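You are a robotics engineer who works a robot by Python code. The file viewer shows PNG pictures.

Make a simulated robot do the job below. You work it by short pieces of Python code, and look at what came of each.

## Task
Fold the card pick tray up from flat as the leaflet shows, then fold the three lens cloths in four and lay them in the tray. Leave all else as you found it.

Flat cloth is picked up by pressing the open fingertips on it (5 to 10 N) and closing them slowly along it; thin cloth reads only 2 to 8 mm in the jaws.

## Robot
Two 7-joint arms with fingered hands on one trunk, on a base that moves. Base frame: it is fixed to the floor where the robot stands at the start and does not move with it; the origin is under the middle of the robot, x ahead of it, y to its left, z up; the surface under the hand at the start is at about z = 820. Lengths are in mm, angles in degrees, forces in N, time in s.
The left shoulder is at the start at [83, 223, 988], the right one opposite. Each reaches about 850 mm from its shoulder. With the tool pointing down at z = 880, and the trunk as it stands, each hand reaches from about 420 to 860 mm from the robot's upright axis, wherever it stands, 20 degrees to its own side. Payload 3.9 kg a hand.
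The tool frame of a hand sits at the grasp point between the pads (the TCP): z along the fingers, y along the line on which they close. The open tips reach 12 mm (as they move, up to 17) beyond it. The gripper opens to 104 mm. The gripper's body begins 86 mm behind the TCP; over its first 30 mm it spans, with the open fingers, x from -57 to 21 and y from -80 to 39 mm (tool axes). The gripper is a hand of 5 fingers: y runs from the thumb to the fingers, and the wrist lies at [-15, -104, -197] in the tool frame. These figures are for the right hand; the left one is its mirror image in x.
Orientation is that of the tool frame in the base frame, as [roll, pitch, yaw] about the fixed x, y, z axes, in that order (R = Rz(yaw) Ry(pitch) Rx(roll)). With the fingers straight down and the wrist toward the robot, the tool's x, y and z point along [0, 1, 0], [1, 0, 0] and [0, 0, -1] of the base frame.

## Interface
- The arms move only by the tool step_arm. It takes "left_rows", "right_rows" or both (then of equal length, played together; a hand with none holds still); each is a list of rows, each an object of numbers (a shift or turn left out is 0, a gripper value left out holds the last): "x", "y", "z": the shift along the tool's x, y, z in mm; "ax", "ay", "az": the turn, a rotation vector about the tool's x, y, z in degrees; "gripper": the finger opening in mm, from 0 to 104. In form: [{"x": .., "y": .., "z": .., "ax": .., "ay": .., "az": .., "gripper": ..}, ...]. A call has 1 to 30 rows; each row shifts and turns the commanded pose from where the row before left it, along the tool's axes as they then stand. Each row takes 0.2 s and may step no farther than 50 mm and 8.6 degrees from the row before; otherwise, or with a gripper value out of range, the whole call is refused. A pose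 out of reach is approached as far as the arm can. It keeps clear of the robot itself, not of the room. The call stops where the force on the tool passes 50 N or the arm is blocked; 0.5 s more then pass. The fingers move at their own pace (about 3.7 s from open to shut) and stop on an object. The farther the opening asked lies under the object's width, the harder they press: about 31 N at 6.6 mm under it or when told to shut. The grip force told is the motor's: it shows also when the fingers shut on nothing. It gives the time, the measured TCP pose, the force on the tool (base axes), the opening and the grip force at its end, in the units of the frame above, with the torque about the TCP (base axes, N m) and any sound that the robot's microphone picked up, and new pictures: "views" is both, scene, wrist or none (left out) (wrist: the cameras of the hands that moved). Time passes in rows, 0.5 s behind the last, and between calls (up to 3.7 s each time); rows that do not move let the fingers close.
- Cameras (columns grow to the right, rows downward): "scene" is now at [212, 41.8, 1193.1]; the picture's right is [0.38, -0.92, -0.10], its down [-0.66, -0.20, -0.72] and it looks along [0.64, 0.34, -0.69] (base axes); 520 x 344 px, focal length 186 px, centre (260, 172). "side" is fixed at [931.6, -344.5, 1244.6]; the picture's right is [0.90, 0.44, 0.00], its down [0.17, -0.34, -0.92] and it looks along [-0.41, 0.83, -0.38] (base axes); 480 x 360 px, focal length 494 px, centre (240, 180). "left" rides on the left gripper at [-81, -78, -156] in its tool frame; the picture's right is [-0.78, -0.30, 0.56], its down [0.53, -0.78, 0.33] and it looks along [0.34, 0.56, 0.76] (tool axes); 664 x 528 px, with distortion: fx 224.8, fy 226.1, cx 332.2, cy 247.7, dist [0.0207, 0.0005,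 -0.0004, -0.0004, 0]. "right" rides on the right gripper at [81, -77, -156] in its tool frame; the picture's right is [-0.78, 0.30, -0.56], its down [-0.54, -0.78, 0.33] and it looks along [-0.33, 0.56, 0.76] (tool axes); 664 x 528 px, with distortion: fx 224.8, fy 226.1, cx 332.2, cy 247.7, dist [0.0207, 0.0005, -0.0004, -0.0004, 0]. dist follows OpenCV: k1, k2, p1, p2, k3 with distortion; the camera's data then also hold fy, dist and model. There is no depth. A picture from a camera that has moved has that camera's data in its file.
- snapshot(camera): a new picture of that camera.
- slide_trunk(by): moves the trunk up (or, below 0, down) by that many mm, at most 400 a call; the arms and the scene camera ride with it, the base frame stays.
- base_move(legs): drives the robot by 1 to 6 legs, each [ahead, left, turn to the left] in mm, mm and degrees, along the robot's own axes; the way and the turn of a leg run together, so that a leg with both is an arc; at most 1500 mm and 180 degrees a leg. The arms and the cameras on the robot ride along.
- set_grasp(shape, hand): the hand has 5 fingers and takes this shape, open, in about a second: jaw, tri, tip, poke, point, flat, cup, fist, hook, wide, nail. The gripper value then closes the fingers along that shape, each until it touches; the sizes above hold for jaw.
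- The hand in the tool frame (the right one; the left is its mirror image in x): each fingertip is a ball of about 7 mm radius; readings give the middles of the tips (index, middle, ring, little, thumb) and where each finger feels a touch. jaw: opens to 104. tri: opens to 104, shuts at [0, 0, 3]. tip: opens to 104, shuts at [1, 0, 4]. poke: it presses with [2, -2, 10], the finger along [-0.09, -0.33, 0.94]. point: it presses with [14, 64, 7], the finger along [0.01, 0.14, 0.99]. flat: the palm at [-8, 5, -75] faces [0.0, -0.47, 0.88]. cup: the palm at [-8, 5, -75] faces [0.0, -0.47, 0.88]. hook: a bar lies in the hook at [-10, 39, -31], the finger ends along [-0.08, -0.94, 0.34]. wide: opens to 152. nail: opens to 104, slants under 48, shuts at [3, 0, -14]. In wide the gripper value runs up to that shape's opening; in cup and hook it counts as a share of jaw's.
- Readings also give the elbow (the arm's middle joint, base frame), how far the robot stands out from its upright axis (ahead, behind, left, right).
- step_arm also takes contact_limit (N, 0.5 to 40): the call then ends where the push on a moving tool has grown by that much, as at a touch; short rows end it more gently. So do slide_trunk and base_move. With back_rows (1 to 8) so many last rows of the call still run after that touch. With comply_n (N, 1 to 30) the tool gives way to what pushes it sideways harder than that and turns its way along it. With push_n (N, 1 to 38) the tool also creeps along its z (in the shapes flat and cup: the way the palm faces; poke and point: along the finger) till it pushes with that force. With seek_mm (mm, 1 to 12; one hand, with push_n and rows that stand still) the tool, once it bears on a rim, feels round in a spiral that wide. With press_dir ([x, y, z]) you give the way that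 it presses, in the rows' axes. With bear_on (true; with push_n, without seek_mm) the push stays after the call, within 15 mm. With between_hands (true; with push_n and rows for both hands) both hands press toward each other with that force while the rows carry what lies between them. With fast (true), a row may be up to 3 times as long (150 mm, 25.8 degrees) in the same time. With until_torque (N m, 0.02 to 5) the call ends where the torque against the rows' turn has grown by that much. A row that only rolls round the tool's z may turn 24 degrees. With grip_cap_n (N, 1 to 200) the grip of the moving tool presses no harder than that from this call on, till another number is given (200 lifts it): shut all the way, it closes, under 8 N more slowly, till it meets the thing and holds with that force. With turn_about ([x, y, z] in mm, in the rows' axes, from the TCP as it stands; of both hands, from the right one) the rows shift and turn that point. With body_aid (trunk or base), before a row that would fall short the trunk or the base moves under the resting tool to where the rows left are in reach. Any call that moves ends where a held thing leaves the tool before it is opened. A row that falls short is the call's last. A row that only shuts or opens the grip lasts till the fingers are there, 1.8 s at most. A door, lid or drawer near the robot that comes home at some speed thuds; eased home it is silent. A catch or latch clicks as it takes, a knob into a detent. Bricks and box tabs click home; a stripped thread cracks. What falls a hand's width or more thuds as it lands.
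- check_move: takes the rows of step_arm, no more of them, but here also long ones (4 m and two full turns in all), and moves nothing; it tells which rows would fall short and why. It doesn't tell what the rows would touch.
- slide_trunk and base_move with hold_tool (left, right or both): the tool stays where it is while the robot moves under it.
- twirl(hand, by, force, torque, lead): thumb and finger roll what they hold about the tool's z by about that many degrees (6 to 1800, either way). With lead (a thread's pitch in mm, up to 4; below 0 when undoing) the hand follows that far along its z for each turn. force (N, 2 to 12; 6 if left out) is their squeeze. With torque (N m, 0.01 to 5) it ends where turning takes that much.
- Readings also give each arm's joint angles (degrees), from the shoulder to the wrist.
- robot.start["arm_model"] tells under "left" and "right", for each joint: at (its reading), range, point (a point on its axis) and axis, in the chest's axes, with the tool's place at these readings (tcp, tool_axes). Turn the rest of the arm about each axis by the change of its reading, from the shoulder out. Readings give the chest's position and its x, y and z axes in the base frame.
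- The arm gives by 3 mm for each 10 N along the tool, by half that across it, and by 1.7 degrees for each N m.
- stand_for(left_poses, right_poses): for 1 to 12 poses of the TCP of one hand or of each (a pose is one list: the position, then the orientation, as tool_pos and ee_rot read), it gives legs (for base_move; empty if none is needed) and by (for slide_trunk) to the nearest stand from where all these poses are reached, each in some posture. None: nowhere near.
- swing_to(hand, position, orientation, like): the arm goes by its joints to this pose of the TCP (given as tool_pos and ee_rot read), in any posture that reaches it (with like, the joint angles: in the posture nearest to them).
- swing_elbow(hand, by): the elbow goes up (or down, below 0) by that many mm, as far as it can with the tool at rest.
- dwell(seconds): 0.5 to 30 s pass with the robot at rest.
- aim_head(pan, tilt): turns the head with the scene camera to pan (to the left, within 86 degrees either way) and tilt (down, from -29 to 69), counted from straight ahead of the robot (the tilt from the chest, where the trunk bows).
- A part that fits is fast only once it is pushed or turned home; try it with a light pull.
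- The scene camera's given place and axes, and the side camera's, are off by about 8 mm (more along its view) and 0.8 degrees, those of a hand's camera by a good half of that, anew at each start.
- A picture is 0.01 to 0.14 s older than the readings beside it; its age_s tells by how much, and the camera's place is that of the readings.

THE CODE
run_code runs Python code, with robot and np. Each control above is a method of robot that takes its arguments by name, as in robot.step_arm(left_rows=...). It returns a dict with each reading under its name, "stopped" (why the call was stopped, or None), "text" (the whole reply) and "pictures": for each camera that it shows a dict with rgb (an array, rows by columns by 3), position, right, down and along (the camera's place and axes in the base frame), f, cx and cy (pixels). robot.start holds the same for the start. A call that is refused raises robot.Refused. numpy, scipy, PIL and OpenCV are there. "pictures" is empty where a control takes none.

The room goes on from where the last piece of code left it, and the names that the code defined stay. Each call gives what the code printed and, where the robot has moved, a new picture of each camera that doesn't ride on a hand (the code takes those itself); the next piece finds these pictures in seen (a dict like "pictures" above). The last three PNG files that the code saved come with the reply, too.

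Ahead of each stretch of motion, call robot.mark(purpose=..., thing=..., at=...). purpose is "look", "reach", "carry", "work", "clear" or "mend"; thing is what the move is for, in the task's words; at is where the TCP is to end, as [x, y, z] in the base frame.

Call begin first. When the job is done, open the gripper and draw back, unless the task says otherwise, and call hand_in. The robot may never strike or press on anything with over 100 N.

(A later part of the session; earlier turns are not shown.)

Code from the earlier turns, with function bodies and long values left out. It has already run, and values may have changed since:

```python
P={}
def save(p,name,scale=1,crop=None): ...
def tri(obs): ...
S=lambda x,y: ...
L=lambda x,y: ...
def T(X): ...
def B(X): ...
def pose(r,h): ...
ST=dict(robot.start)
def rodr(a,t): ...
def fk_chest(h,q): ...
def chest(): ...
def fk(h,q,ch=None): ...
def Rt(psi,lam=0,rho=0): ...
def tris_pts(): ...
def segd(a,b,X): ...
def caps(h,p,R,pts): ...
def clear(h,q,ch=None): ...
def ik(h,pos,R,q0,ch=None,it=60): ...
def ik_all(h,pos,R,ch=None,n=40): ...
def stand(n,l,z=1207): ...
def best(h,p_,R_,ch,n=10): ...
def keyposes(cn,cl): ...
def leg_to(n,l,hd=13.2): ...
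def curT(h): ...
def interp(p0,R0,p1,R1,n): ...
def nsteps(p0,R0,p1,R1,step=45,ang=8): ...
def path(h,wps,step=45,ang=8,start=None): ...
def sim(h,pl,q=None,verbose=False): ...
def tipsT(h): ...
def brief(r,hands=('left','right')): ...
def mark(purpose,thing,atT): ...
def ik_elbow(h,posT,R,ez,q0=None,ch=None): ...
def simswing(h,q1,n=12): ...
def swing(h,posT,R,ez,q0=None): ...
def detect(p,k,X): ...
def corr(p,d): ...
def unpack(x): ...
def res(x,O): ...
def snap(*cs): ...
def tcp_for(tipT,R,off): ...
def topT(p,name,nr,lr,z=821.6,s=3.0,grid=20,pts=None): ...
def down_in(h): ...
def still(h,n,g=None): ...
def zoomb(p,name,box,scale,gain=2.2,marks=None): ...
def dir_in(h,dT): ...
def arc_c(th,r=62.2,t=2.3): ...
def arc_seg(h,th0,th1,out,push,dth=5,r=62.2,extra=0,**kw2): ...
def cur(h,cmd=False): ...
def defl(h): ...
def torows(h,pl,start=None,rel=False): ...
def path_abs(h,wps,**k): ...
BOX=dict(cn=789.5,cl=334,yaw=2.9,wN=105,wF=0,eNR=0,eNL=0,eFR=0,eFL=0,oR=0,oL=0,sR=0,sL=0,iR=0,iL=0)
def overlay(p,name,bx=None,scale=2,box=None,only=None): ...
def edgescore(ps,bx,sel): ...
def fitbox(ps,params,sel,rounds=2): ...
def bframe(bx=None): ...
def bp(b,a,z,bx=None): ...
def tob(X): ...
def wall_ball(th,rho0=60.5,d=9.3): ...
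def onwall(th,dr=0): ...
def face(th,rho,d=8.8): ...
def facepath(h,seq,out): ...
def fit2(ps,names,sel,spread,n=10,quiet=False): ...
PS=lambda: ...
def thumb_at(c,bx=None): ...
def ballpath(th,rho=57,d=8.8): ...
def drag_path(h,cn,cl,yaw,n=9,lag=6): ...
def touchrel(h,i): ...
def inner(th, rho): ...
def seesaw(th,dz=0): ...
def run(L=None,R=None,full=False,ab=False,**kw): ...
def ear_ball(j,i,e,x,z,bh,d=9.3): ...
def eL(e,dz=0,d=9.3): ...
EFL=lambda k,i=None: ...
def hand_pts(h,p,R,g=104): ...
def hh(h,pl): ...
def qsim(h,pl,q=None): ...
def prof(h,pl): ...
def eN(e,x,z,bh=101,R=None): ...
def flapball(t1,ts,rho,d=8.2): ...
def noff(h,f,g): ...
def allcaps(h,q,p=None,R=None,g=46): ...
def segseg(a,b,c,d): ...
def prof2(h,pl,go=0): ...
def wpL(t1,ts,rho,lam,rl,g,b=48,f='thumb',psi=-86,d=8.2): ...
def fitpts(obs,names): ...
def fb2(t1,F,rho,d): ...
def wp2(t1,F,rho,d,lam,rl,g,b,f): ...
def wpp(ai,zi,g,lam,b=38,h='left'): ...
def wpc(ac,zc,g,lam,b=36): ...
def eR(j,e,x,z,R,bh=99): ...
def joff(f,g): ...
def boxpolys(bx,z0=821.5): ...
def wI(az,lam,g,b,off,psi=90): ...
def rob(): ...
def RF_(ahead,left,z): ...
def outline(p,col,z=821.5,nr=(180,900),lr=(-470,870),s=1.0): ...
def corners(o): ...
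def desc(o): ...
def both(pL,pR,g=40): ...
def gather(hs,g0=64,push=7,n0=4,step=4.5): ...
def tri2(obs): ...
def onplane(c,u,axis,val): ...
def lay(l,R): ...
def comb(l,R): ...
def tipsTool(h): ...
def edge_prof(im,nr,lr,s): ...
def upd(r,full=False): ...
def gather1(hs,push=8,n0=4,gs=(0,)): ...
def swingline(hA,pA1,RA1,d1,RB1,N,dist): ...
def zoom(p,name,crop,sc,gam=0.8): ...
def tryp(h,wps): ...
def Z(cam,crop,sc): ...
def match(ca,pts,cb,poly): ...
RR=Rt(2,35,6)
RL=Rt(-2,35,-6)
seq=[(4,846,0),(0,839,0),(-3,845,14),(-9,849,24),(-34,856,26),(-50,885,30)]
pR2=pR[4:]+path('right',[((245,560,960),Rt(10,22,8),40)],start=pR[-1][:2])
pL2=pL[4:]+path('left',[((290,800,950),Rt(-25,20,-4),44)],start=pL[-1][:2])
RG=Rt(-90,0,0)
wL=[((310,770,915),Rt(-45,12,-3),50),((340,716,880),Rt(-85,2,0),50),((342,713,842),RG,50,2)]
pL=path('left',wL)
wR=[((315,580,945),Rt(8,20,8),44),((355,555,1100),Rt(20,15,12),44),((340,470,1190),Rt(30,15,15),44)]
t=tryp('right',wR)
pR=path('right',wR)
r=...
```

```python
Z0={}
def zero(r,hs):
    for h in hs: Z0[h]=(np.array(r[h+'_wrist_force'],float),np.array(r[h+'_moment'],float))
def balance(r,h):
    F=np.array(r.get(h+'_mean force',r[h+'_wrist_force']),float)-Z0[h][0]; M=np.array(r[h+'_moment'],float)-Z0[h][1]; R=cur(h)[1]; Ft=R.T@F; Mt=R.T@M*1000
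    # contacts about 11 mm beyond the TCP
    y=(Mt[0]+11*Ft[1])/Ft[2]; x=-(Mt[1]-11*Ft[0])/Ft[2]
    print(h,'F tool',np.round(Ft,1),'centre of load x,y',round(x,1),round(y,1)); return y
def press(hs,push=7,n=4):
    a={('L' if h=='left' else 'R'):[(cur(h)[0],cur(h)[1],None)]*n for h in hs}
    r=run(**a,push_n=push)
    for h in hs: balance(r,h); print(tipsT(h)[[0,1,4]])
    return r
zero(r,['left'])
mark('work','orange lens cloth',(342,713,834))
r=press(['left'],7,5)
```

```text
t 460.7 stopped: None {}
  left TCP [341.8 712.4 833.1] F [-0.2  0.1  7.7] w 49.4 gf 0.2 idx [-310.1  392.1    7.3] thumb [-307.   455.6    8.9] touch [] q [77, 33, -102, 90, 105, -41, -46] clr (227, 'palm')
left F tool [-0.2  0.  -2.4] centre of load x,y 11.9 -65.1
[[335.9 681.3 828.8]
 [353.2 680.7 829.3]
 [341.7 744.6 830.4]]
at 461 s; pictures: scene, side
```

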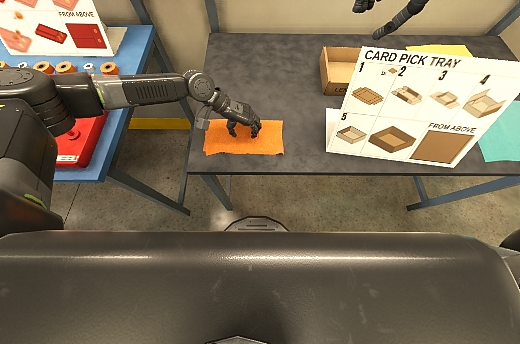

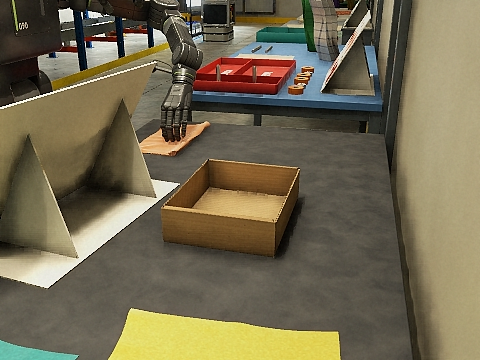

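```python
def balance(r,h):
    F=np.array(r[h+'_wrist_force'],float)-Z0[h][0]; M=np.array(r[h+'_moment'],float)-Z0[h][1]; R=cur(h)[1]; Ft=R.T@F; Mt=R.T@M*1000
    y=(Mt[0]+11*Ft[1])/Ft[2]; x=-(Mt[1]-11*Ft[0])/Ft[2]
    print(h,'F tool',np.round(Ft,1),'centre of load x,y',round(x,1),round(y,1)); return y
balance(r,'left')
r=robot.step_arm(left_rows=[{'ax':1.3},{'x':0},{'x':0}],push_n=7); upd(r); balance(r,'left'); print(curT('left'),tipsT('left'),tipsTool('left'))
```

```text
left F tool [-0.7 -0.3 -7.7] centre of load x,y 4.6 -20.1
left F tool [-1.  -0.8 -8. ] centre of load x,y 1.9 26.9
[342.  712.5 833.5] [[336.7 680.  829.4]
 [353.3 680.8 829.3]
 [370.  678.8 833.7]
 [384.9 678.  845.4]
 [342.1 744.7 831.2]] [[ -5.3  32.6   3.7]
 [ 11.3  31.7   3.9]
 [ 28.   33.7  -0.5]
 [ 43.   34.3 -12.1]
 [ -0.  -32.2   2.6]]
at 462 s; pictures: scene, side
```

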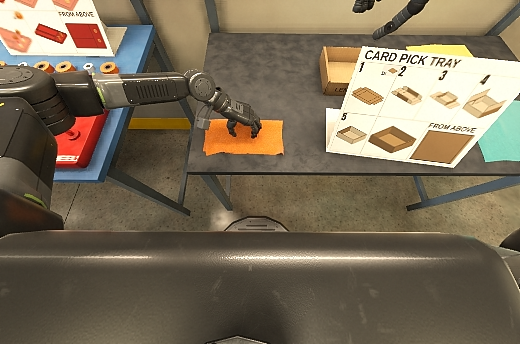

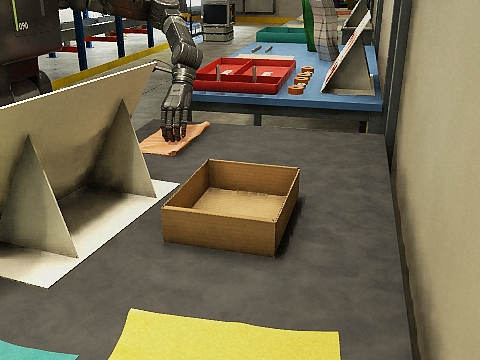

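```python
r=robot.step_arm(left_rows=[{'ax':-0.5},{'gripper':0},{'x':0},{'x':0}],push_n=8); upd(r); print(r['time'],r['stopped'],r['left_width'],r['left_finger_force']); balance(r,'left'); print(curT('left'),tipsTool('left'))
snap('left','right','side','scene')
topT(P['right'],'a.png',(220,480),(530,880),z=825,s=3); topT(P['left'],'b.png',(220,480),(530,880),z=825,s=3); zoom(P['left'],'c.png',(244,140,600,440),3)
```

```text
465.3 None 0.0 30.8
left F tool [-0.3 -1.6 -7.8] centre of load x,y -2.0 1.7
[342.7 713.4 833.8] [[ -5.8   6.3   4.4]
 [ 12.9   3.6   2.8]
 [ 27.8  -0.5  -0.2]
 [ 43.7   2.2 -13.2]
 [  0.6  -7.2   2.5]]
at 465 s; pictures: scene, side, a.png, b.png, c.png
```

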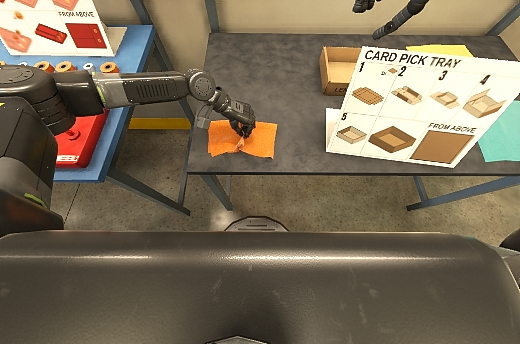

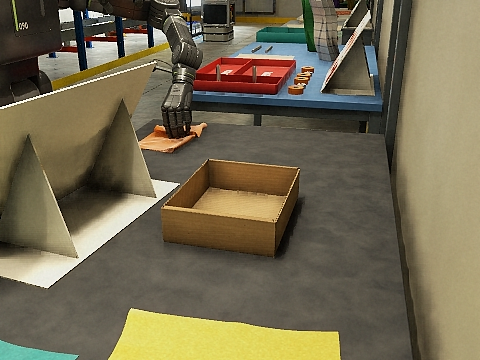

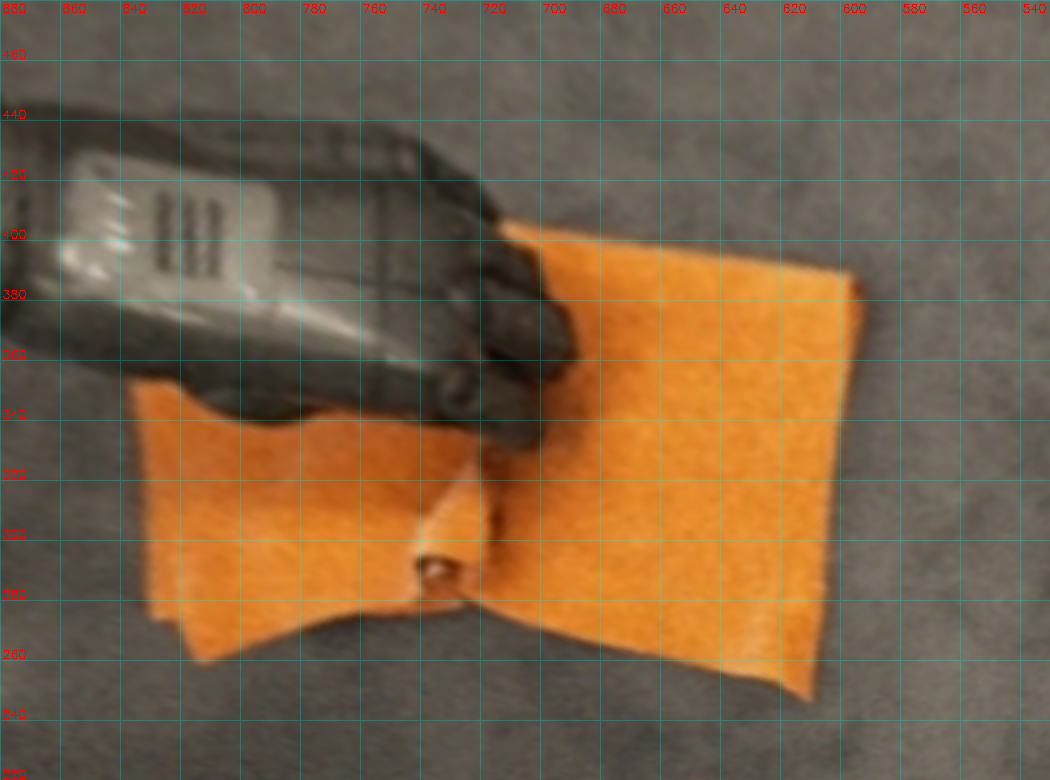

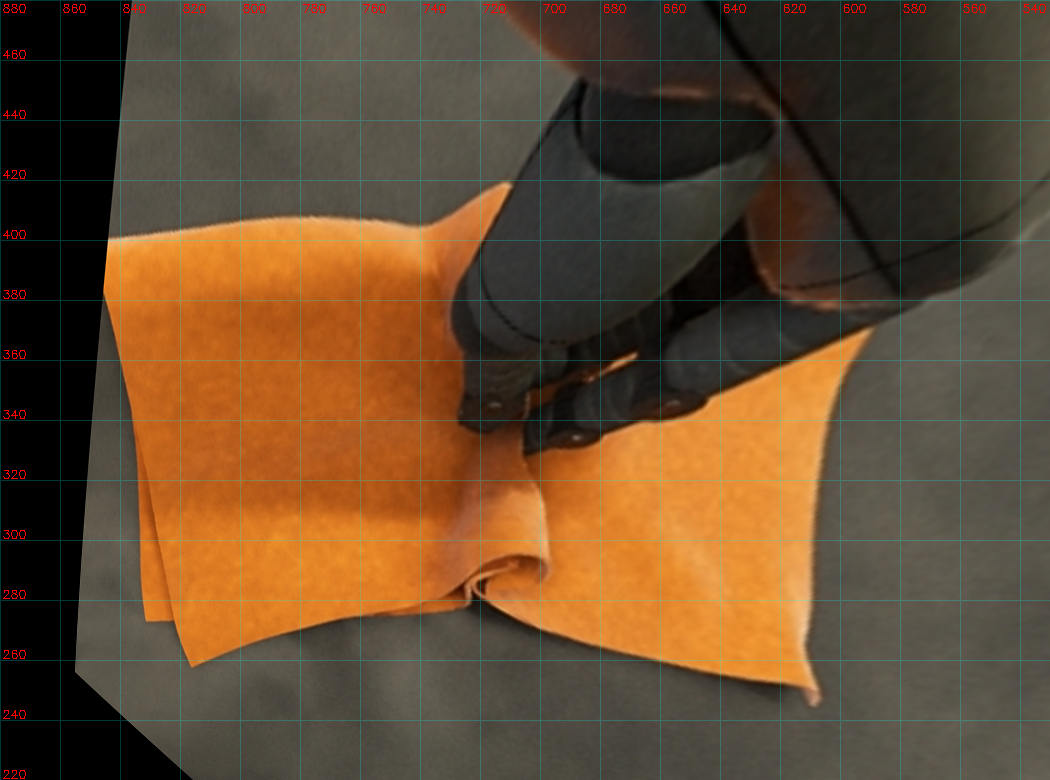

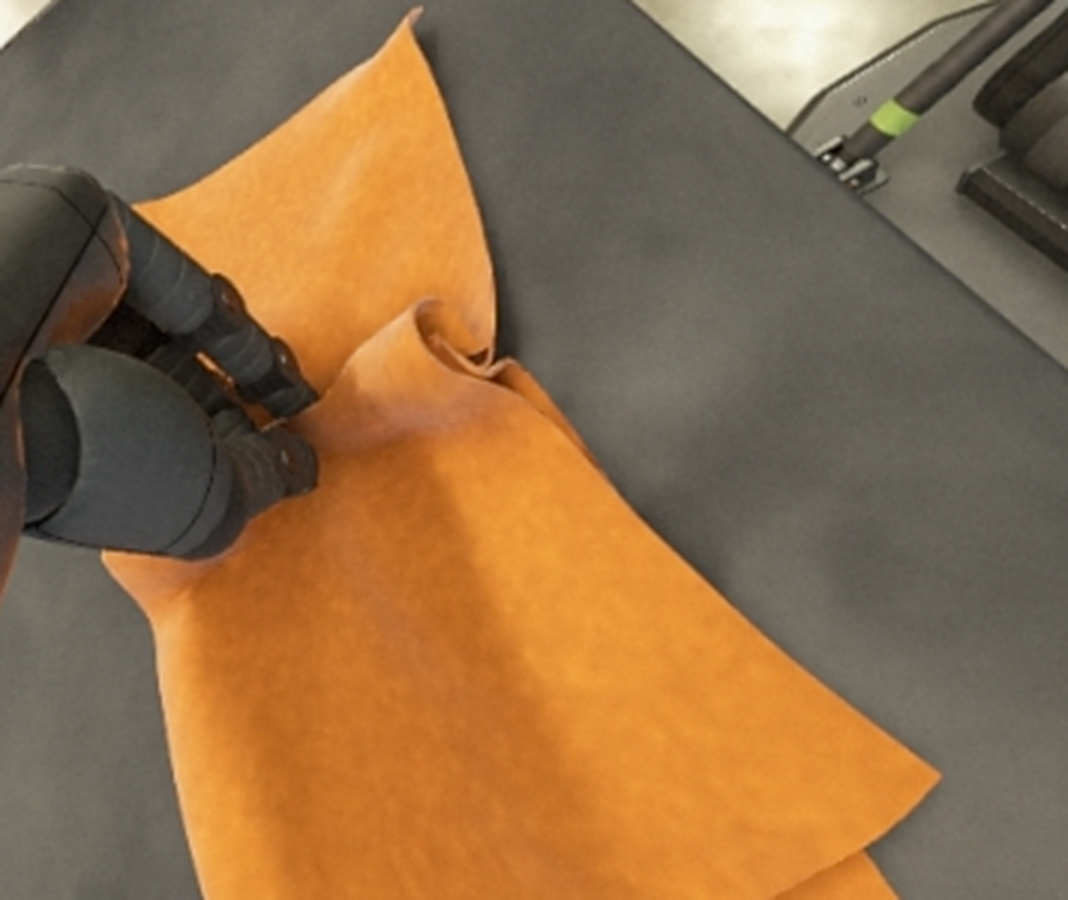

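```python
RG=Rt(-90,0,0)
pL=path('left',[((343,713,850),RG,0),((343,713,875),RG,0),((350,712,1000),RG,0,4)])
mark('work','orange lens cloth',(350,712,1000))
r=run(L=pL,ab=True); snap('left','right','side','scene')
zoom(P['left'],'a.png',(244,140,664,440),2.6); zoom(P['side'],'b.png',(120,30,240,175),7,0.7); zoom(P['scene'],'c.png',(170,50,325,185),6,0.7)
```

```text
t 467.1 stopped: None {}
  left TCP [349.6 712.5 997.4] F [ 0.4  0.1 -0.7] w 0.0 gf 31.5 idx [-304.3  417.3  170.8] thumb [-297.8  429.   172.2] touch [] q [93, 36, -95, 96, 113, -55, -37] clr (240, 'palm')
at 467 s; pictures: scene, side, a.png, b.png, c.png
```

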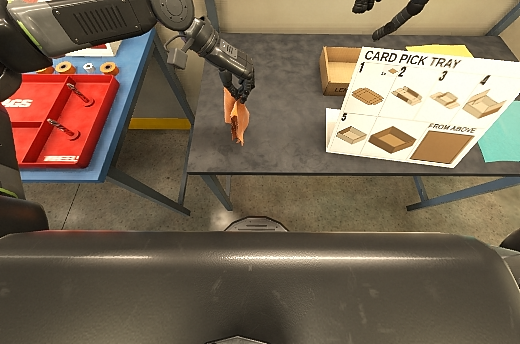

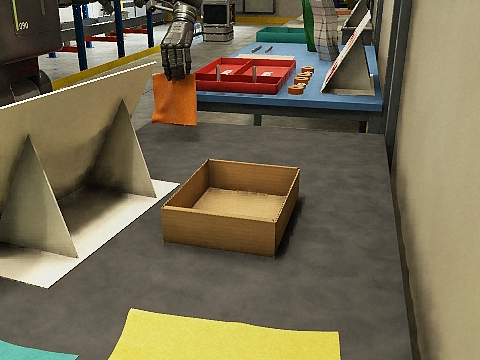

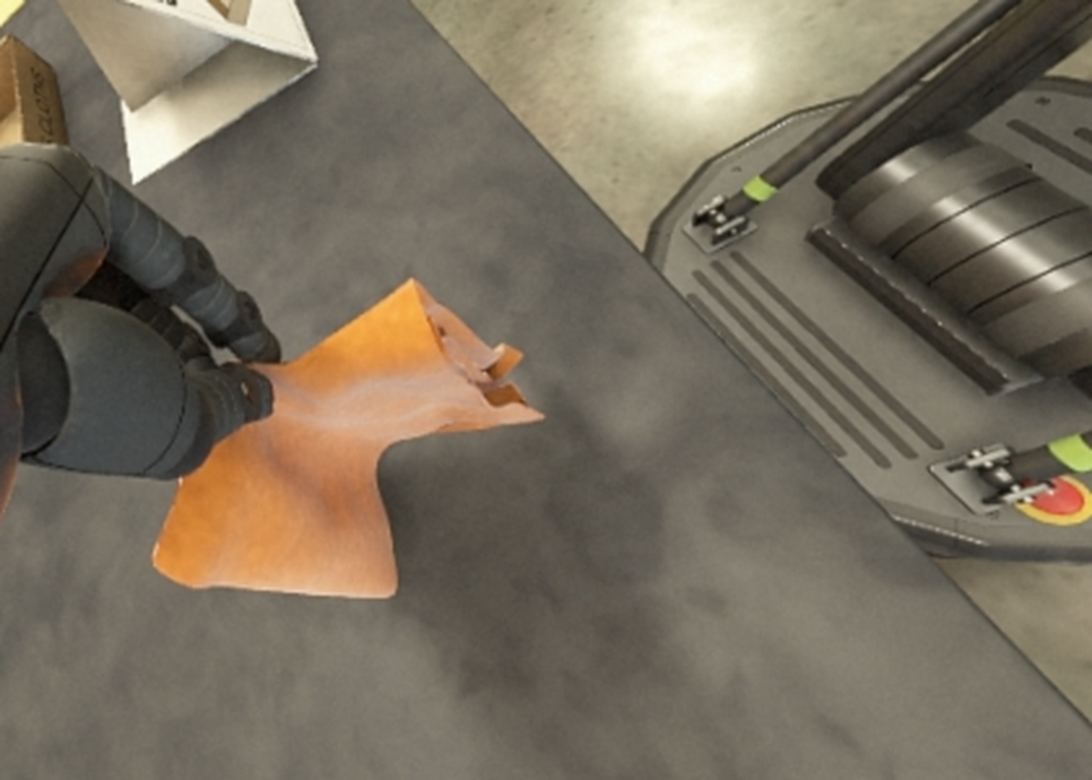

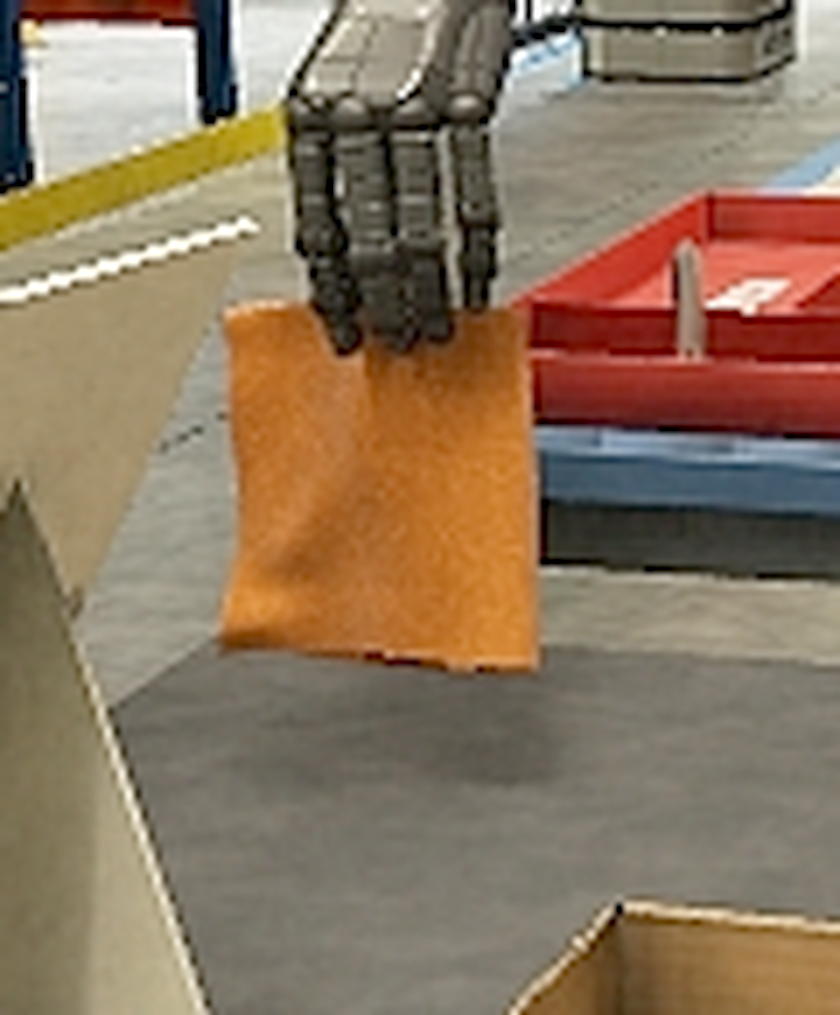

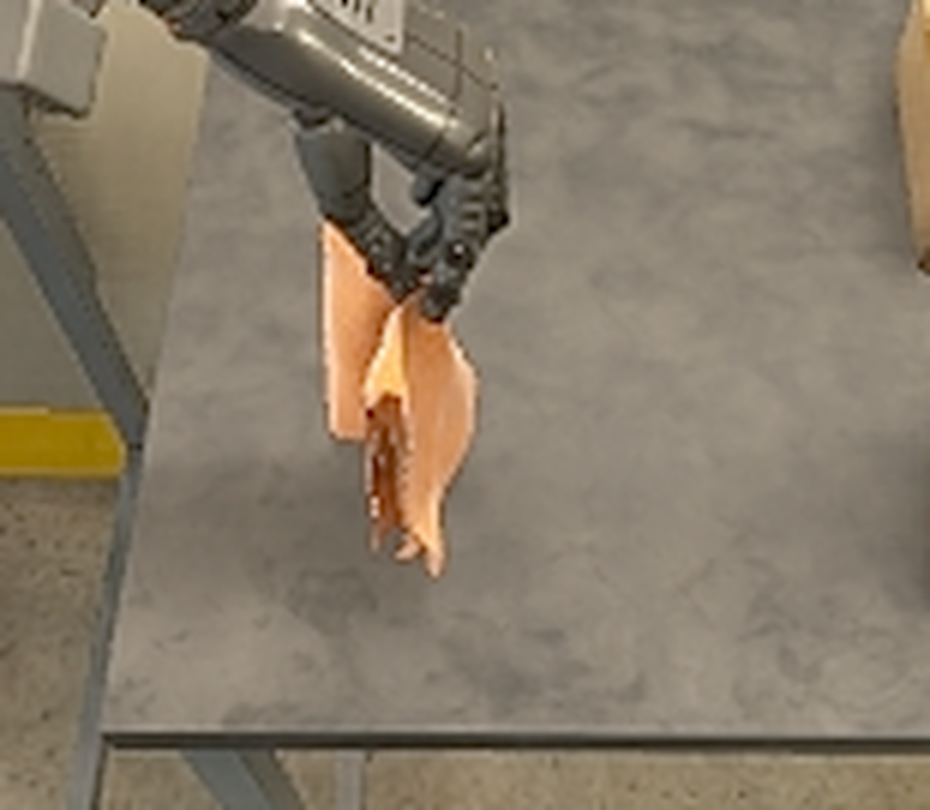

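```python
print(BOX, rob())
```

```text
{'cn': 629.14, 'cl': 276.44, 'yaw': -2.43, 'wN': 87.24, 'wF': 87.84, 'eNR': 88, 'eNL': 90, 'eFR': 88, 'eFL': 90, 'oR': 90, 'oL': 90, 'sR': 90, 'sL': 90, 'iR': 90, 'iL': 90, 'tip': 0, 'tip2': 0, 'pitch': 0} (np.float64(-90.7), np.float64(670.1), -0.29999999999999893)
at 467 s; pictures: none, as the robot has not moved
```

```python
def sim(h,pl,stand=None,dz=0,q=None,show=True):
    c,C=chest(); n0,l0,_=rob(); sh=B([stand[0]-n0,stand[1]-l0,dz]) if stand is not None else np.zeros(3); ch=(c+sh,C)
    q=np.array(ST[h+'_joint angles'] if q is None else q,float); o=[]; qs=[]
    for a,b,g in pl:
        q,e=ik(h,a,b,q,ch); cl=clear(h,q,ch); o.append(f"{cl[0]}{cl[1][0]}"+(f"!{e:.0f}" if e>1 else '')); qs.append(q)
    if show: print(h,stand,' '.join(o),np.round(q).astype(int).tolist(),'elbow',np.round(T(fk(h,q,ch)[2][3])).tolist())
    return q
def laytray(h,b,a_end,z_end,hang=122,th=30):
    s=1 if h=='left' else -1; psi=-90*s+BOX['yaw']; R=lambda lam:Rt(psi,lam,0); z0=z_end-18   # z0: top of what lies in the tray
    w=[(a_end+s*80,z0+hang+14,-10),(a_end+s*82,z0+hang-4,-14),(a_end+s*70,z0+hang-24,-19),(a_end+s*52,z0+hang-46,-24),(a_end+s*32,z0+hang-68,-27),(a_end+s*14,z0+34,-th),(a_end,z_end,-th)]
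    return [(B(bp(b,a,z-821.5)),R(lam),0) for a,z,lam in w]
pl_=laytray('left',3,-24,841)
for st in[(98,450),(98,400),(98,350),(70,400)]:
    n0,l0,_=rob(); sh=B([st[0]-n0,st[1]-l0,0]); p0,R0=cur('left')
    pre=path('left',[(bp(0,110,1015-821.5),Rt(-92,-4,0),0),(bp(3,62,995-821.5),Rt(-92,-7,0),0)],start=(p0+sh,R0))
    print('start',np.round(T(p0+sh))); sim('left',[(p0+sh,R0,0)]+pre+pl_,st)
```

```text
start [538. 492. 997.]
left (98, 450) 98p 110p 114c 116c 128c 120c 117c 104c 100c 61f 45f!25 33f!50 23f!76 22f!74 [74, -22, -86, 16, 80, -65, -49] elbow [393.0, 529.0, 1123.0]
start [538. 442. 997.]
left (98, 400) 84p 94c 107c 128c 120c 117c 104c 100c 87f 45f 13f!14 0f!36 -10f!49 [76, -22, -90, 18, 84, -68, -50] elbow [395.0, 479.0, 1129.0]
start [538. 392. 997.]
left (98, 350) 59c 77c 101c 128c 120c 117c 104c 100c 93f 64f 31f -3f!4 -14f!14 [76, -22, -90, 16, 86, -72, -54] elbow [395.0, 429.0, 1130.0]
start [510. 442. 997.]
left (70, 400) 56p 85p 91c 106c 128c 120c 117c 103f 86f 43f 22f!13 6f!30 -8f!50 -19f!60 [76, -22, -90, 15, 85, -66, -53] elbow [367.0, 479.0, 1131.0]
at 467 s; pictures: none, as the robot has not moved
```

```python
def laytray(h,b,a_end,z_end,hang=122,th=22):
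    s=1 if h=='left' else -1; psi=-90*s+BOX['yaw']; R=lambda lam:Rt(psi,lam,0); z0=z_end-18   # z0: top of what lies in the tray
    w=[(a_end-s*84,z0+hang+14,12),(a_end-s*86,z0+hang-4,15),(a_end-s*72,z0+hang-24,18),(a_end-s*53,z0+hang-46,20),(a_end-s*33,z0+hang-68,th),(a_end-s*14,z0+34,th),(a_end,z_end,th)]
    return [(B(bp(b,a,z-821.5)),R(lam),0) for a,z,lam in w]
pl_=laytray('left',3,28,841)
for st in[(98,450),(98,400),(98,350),(98,300)]:
    n0,l0,_=rob(); sh=B([st[0]-n0,st[1]-l0,0]); p0,R0=cur('left')
    pre=path('left',[(bp(0,40,1025-821.5),Rt(-92,6,0),0),(bp(3,-45,1005-821.5),Rt(-92,9,0),0)],start=(p0+sh,R0))
    print('start',np.round(T(p0+sh))); sim('left',[(p0+sh,R0,0)]+pre+pl_,st)
```

```text
start [538. 492. 997.]
left (98, 450) 98p 104p 103c 99c 105c 120c 118c 94f 59f 50f 62f 79f 96f 110f 118f [66, -6, -77, 27, 127, -56, -88] elbow [404.0, 619.0, 1073.0]
start [538. 442. 997.]
left (98, 400) 84p 85c 87c 100c 120c 118c 105f 76f 68f 76f 88f 103f 115f 122f [65, 4, -78, 39, 128, -55, -86] elbow [406.0, 625.0, 1066.0]
start [538. 392. 997.]
left (98, 350) 59c 70c 92c 120c 118c 106f 79f 71f 76f 87f 100f 111f 118f [64, 12, -78, 45, 129, -57, -87] elbow [401.0, 618.0, 1065.0]
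start [538. 342. 997.]
left (98, 300) 44c 65c 92c 120c 118c 103f 76f 68f 71f 80f 92f 101f 107f [64, 18, -78, 48, 131, -59, -89] elbow [394.0, 604.0, 1067.0]
at 467 s; pictures: none, as the robot has not moved
```

```python
mark('carry','orange lens cloth',(536,442,997))
r=robot.base_move(legs=[leg_to(96,400,13.2)]); upd(r); print(r['time'],r['stopped'],rob(),curT('left'),curT('right'))
snap('left','right','side','scene')
im=overlay(P['left']) if False else None
save(P['left'],'a.png',1.6); save(P['right'],'b.png',1.6)
```

```text
469.9 None (np.float64(89.7), np.float64(400.8), 0.10000000000000142) [538.4 443.7 996.8] [ 529.9  200.5 1189.9]
at 470 s; pictures: scene, side, a.png, b.png
```

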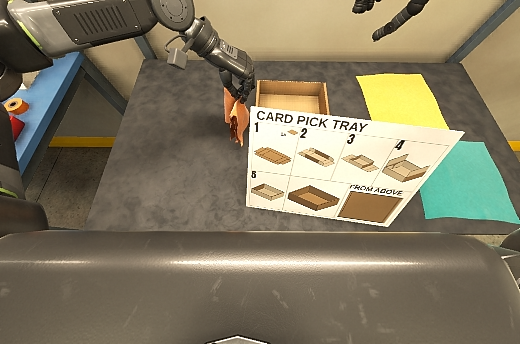

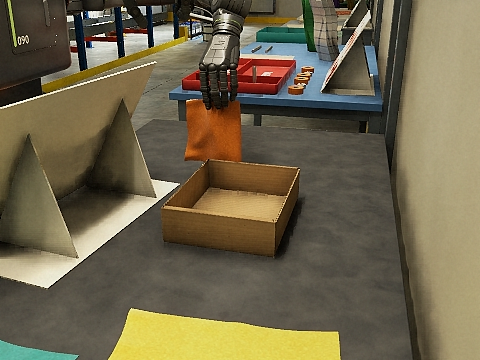

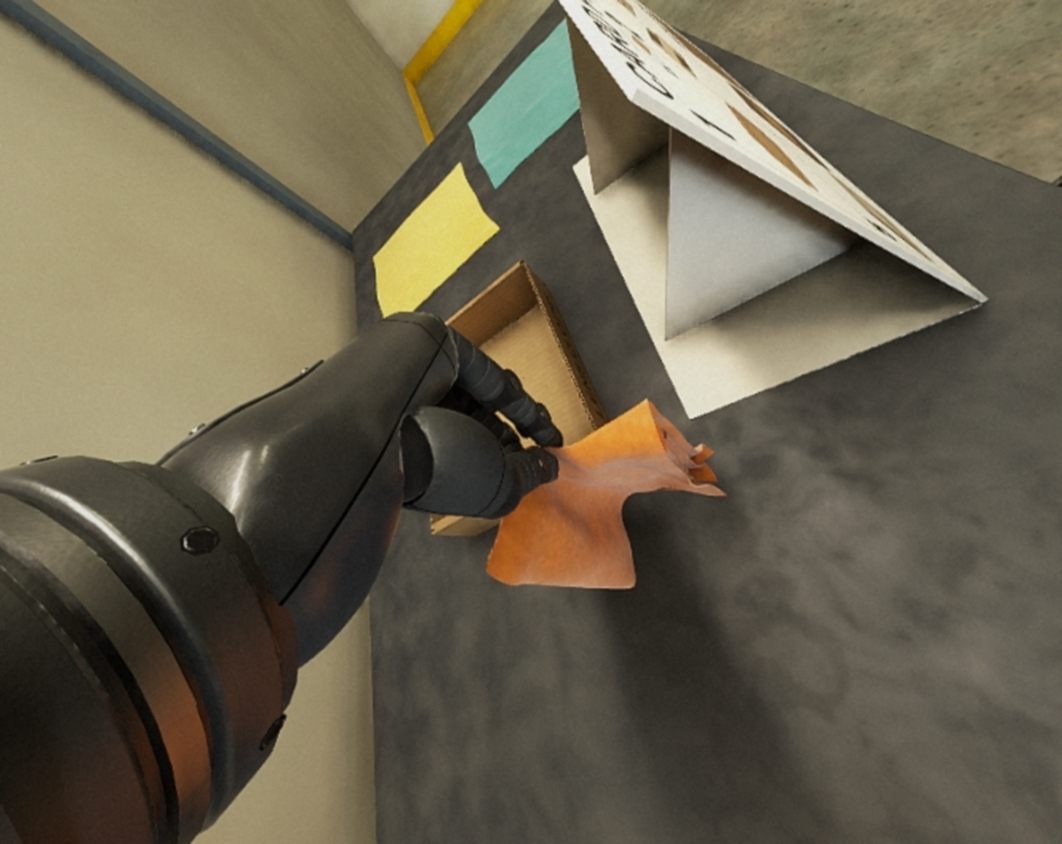

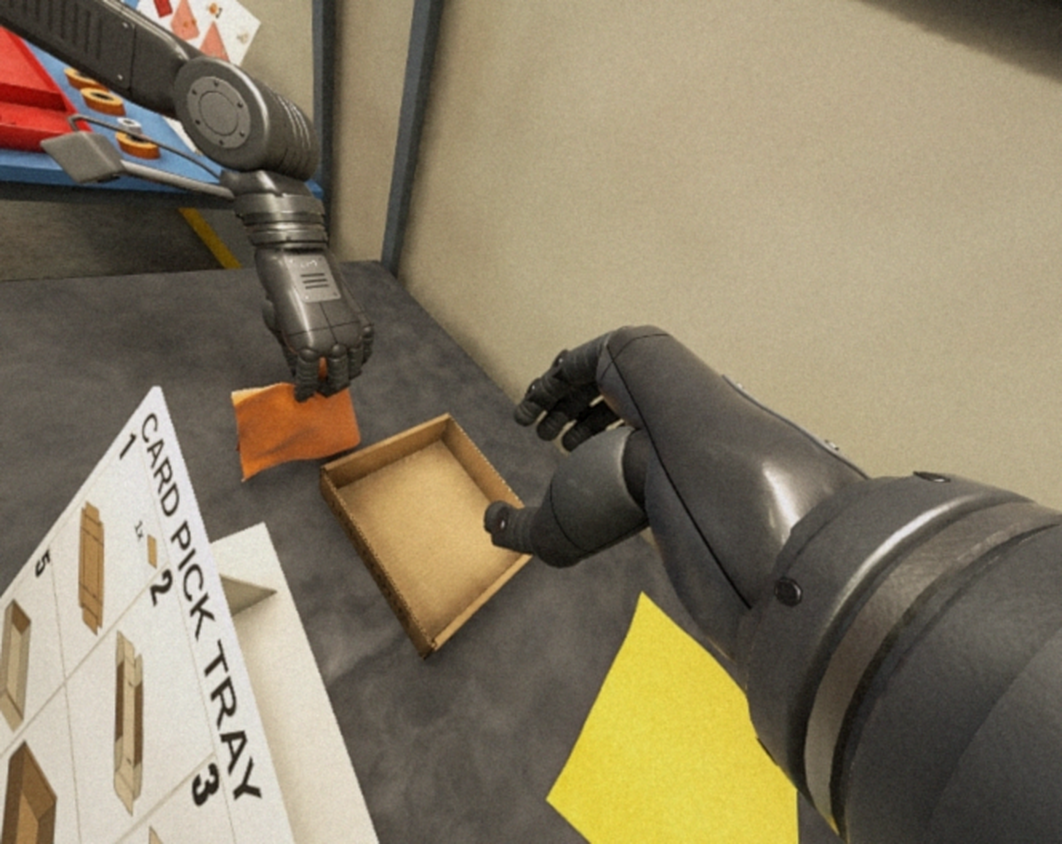

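```python
overlay(P['right'],'a.png',scale=5,box=(180,240,360,430))
pre=path('left',[((565,425,1028),Rt(-91,3,0),0),(bp(2,40,1030-821.5),Rt(-92,7,0),0),(bp(3,-45,1012-821.5),Rt(-92,10,0),0)])
pl_=laytray('left',3,28,841)
prof('left',pre+pl_); both(pre+pl_,[cur('right')+(44,)],30)
print(robot.check_move(left_rows=torows('left',pre+pl_))['text'][:200])
```

```text
94p 107p 104c 108c 123c 120c 108f 75f 68f 74f 87f 102f 114f 122f [65, 4, -78, 39, 128, -55, -86]
hands (95, 'cam-idx')
every row is in reach
left fingertips at the last pose, as now bent (base frame): [[541.0, 433.0, 839.0], [560.0, 439.0, 839.0], [574.0, 446.0, 842.0], [588.0, 452.0, 854.0], [547.0, 445.0, 837.0]]
at 471 s; pictures: scene, side, a.png
```

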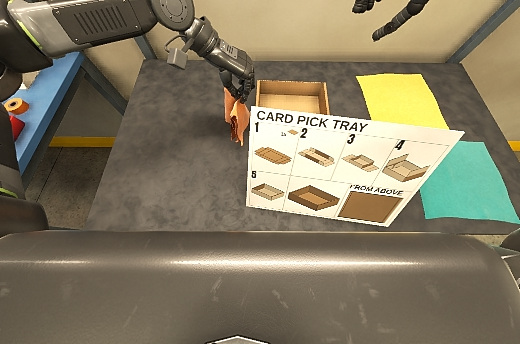

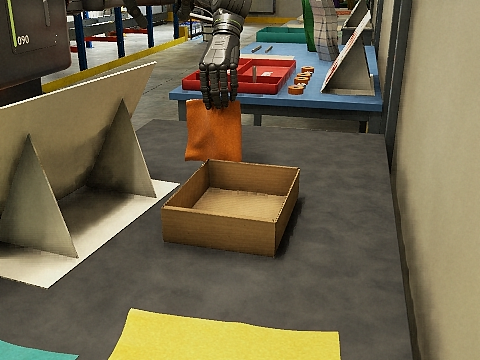

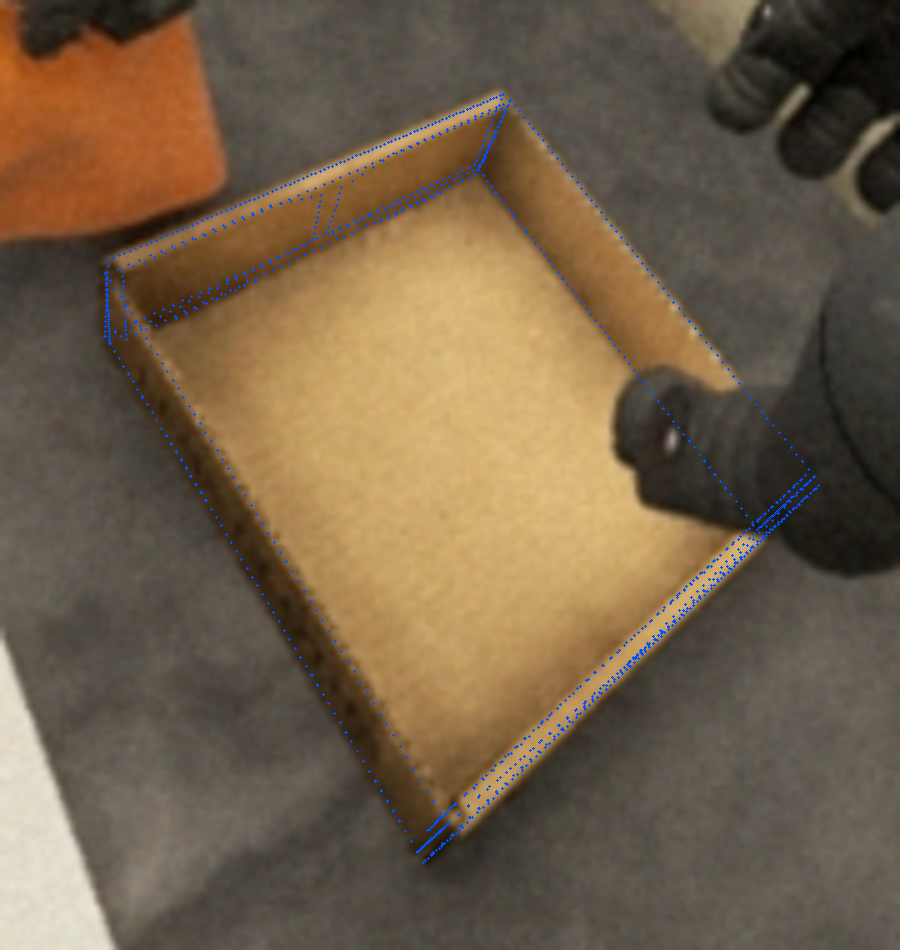

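```python
mark('carry','orange lens cloth',bp(3,28,841-821.5))
pre=path('left',[((565,425,1028),Rt(-91,3,0),0),(bp(2,40,1030-821.5),Rt(-92,7,0),0),(bp(3,-35,1015-821.5),Rt(-92,10,0),0),(bp(3,-52,988-821.5),Rt(-92,11,0),0)])
r=run(L=pre+pl_[:1]); snap('left','right','side')
zoom(P['left'],'a.png',(244,60,664,440),2.6); zoom(P['right'],'b.png',(140,200,400,450),4); zoom(P['side'],'c.png',(150,90,320,270),5,0.7)
```

```text
t 473.6 stopped: None {}
  left TCP [629.5 220.9 959.1] F [ 0.5  0.6 -0.2] w 0.0 gf 31.8 idx [ -4.4 -63.8 134.8] thumb [  2.9 -51.2 132.9] touch [] q [82, -6, -86, 41, 120, -55, -60] clr (75, 'fore')
at 474 s; pictures: scene, side, a.png, b.png, c.png
```

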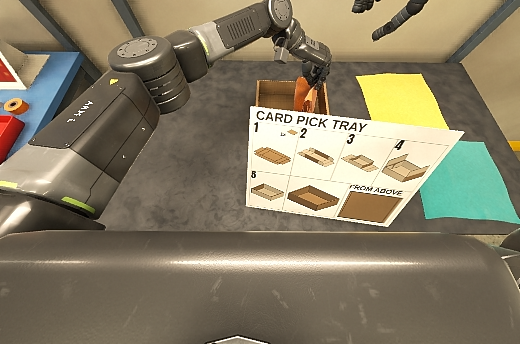

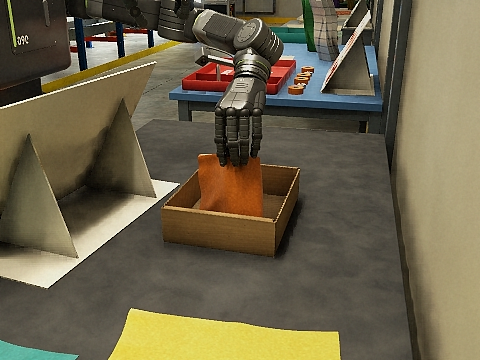

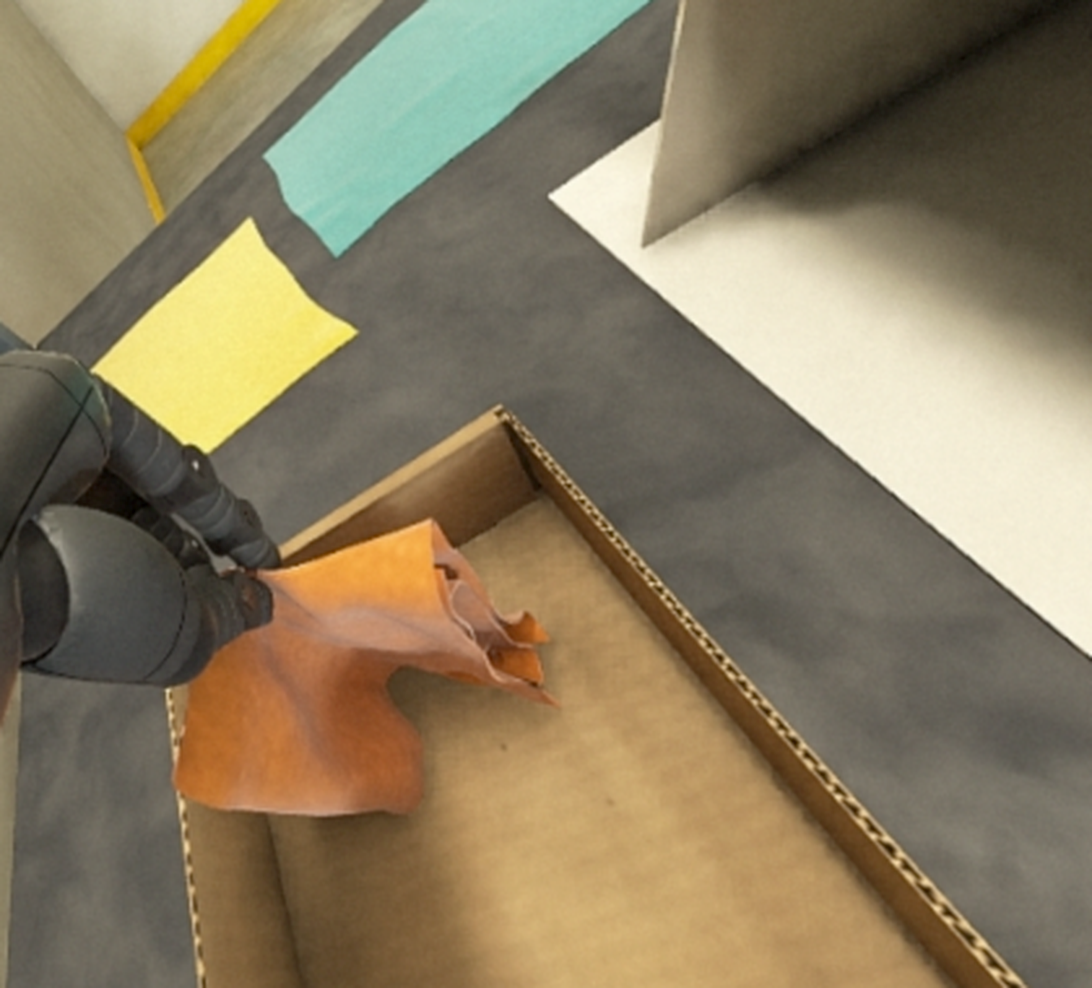

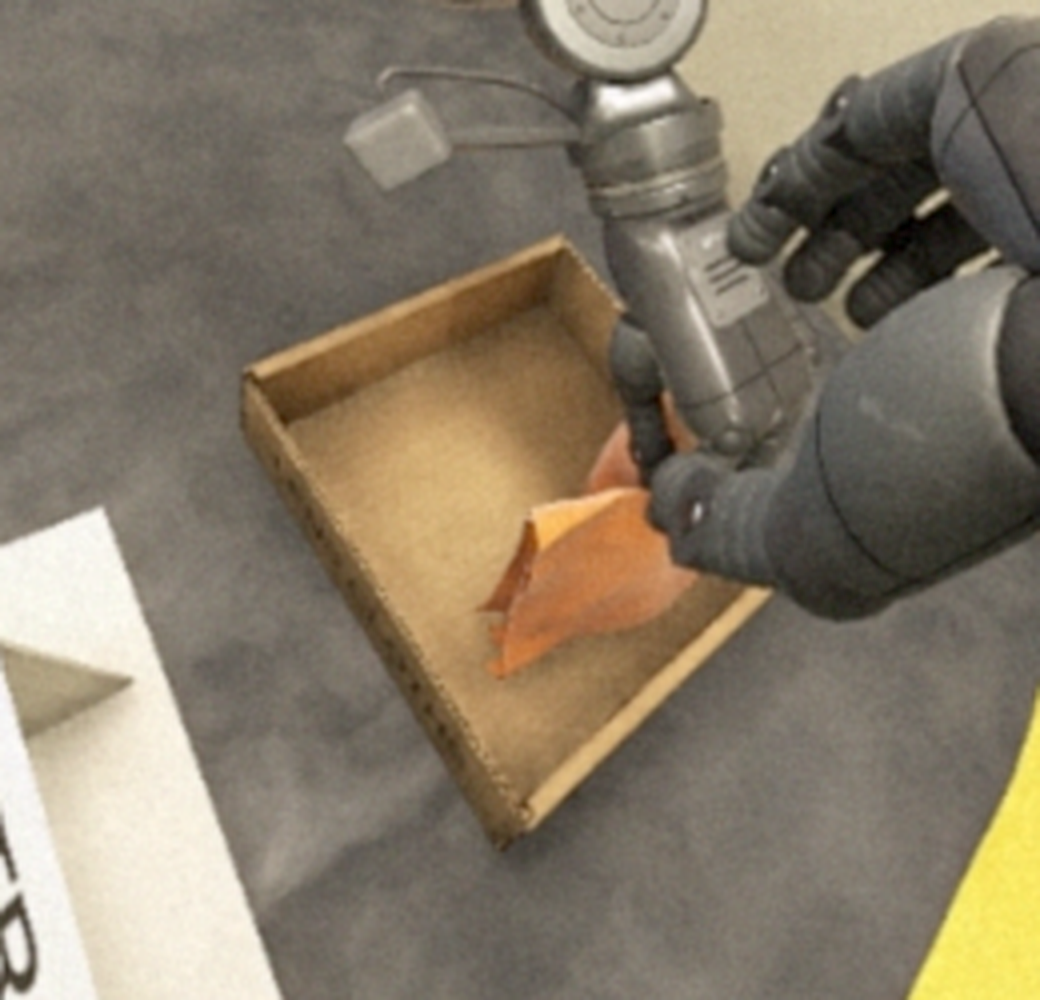

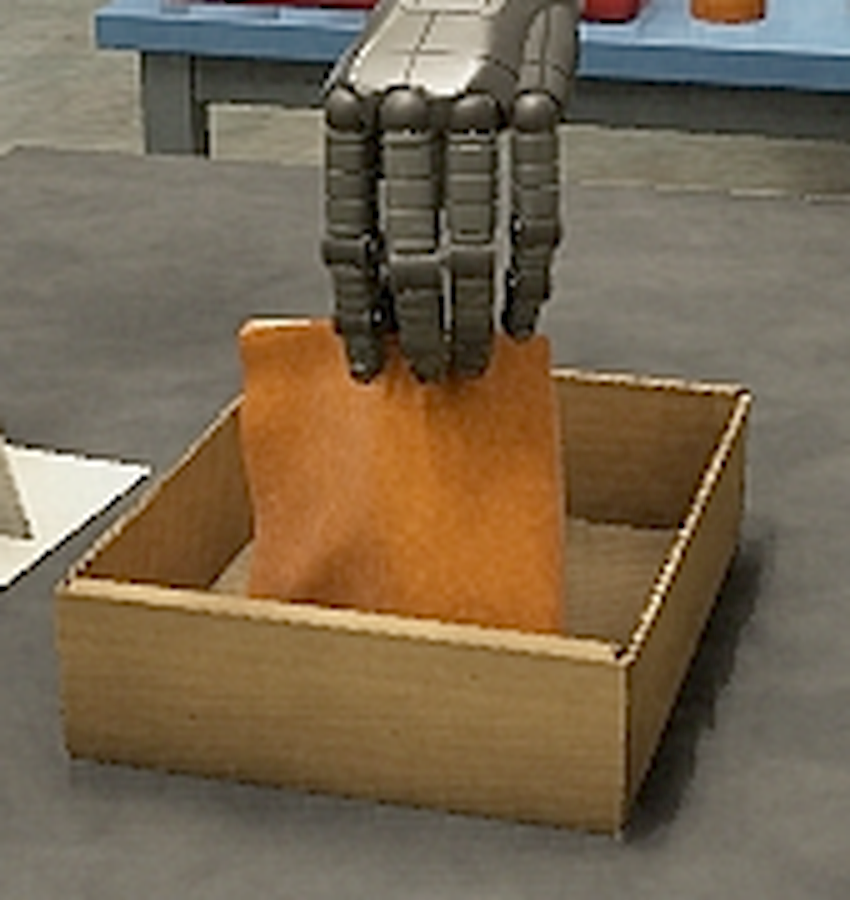

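```python
zl=Z('left',(244,60),2.6); zr=Z('right',(140,200),4)
for a,b in[((557,705),(478,610)),((549,640),(497,680)),((432,520),(530,515)),((410,810),(588,485))]:
    q,e=tri2([zl(*a),zr(*b)]); print(tob(q),e)
print(tob(curT('left')))
```

```text
[-50.3 -29.5   4.9] [0.1, 0.1]
[-58.  -60.8 -11.6] [2.7, 2.7]
[-60.5 -34.5 147.3] [0.6, 0.6]
[ 20.  -11.6  29.4] [6.5, 6.5]
[  2.7 -55.5 137.6]
at 474 s; pictures: none, as the robot has not moved
```

```python
psi=-90+BOX['yaw']
w=[(-74,141,15),(-70,133,18),(-52,125,20),(-33,112,21),(-14,92,22),(4,67,22),(18,42,22),(28,22,22)]
pL=[(B(bp(5,a,z)),Rt(psi,lam,0),0) for a,z,lam in w]
prof('left',pL)
r=run(L=pL); snap('left','right','side')
zoom(P['left'],'a.png',(244,60,664,440),2.6); zoom(P['right'],'b.png',(140,200,400,450),4); zoom(P['side'],'c.png',(150,90,320,270),5,0.7)
```

```text
63f 64f 77f 89f 99c 109f 117f 120f [65, 4, -77, 38, 127, -56, -86]
t 477.1 stopped: None {}
  left TCP [634.6 304.1 844.2] F [0.8 0.5 1.5] w 0.0 gf 31.3 idx [-2.8 19.2 21.5] thumb [ 5.2 30.6 18.2] touch [] q [65, 4, -75, 39, 125, -56, -85] clr (120, 'fore')
at 477 s; pictures: scene, side, a.png, b.png, c.png
```

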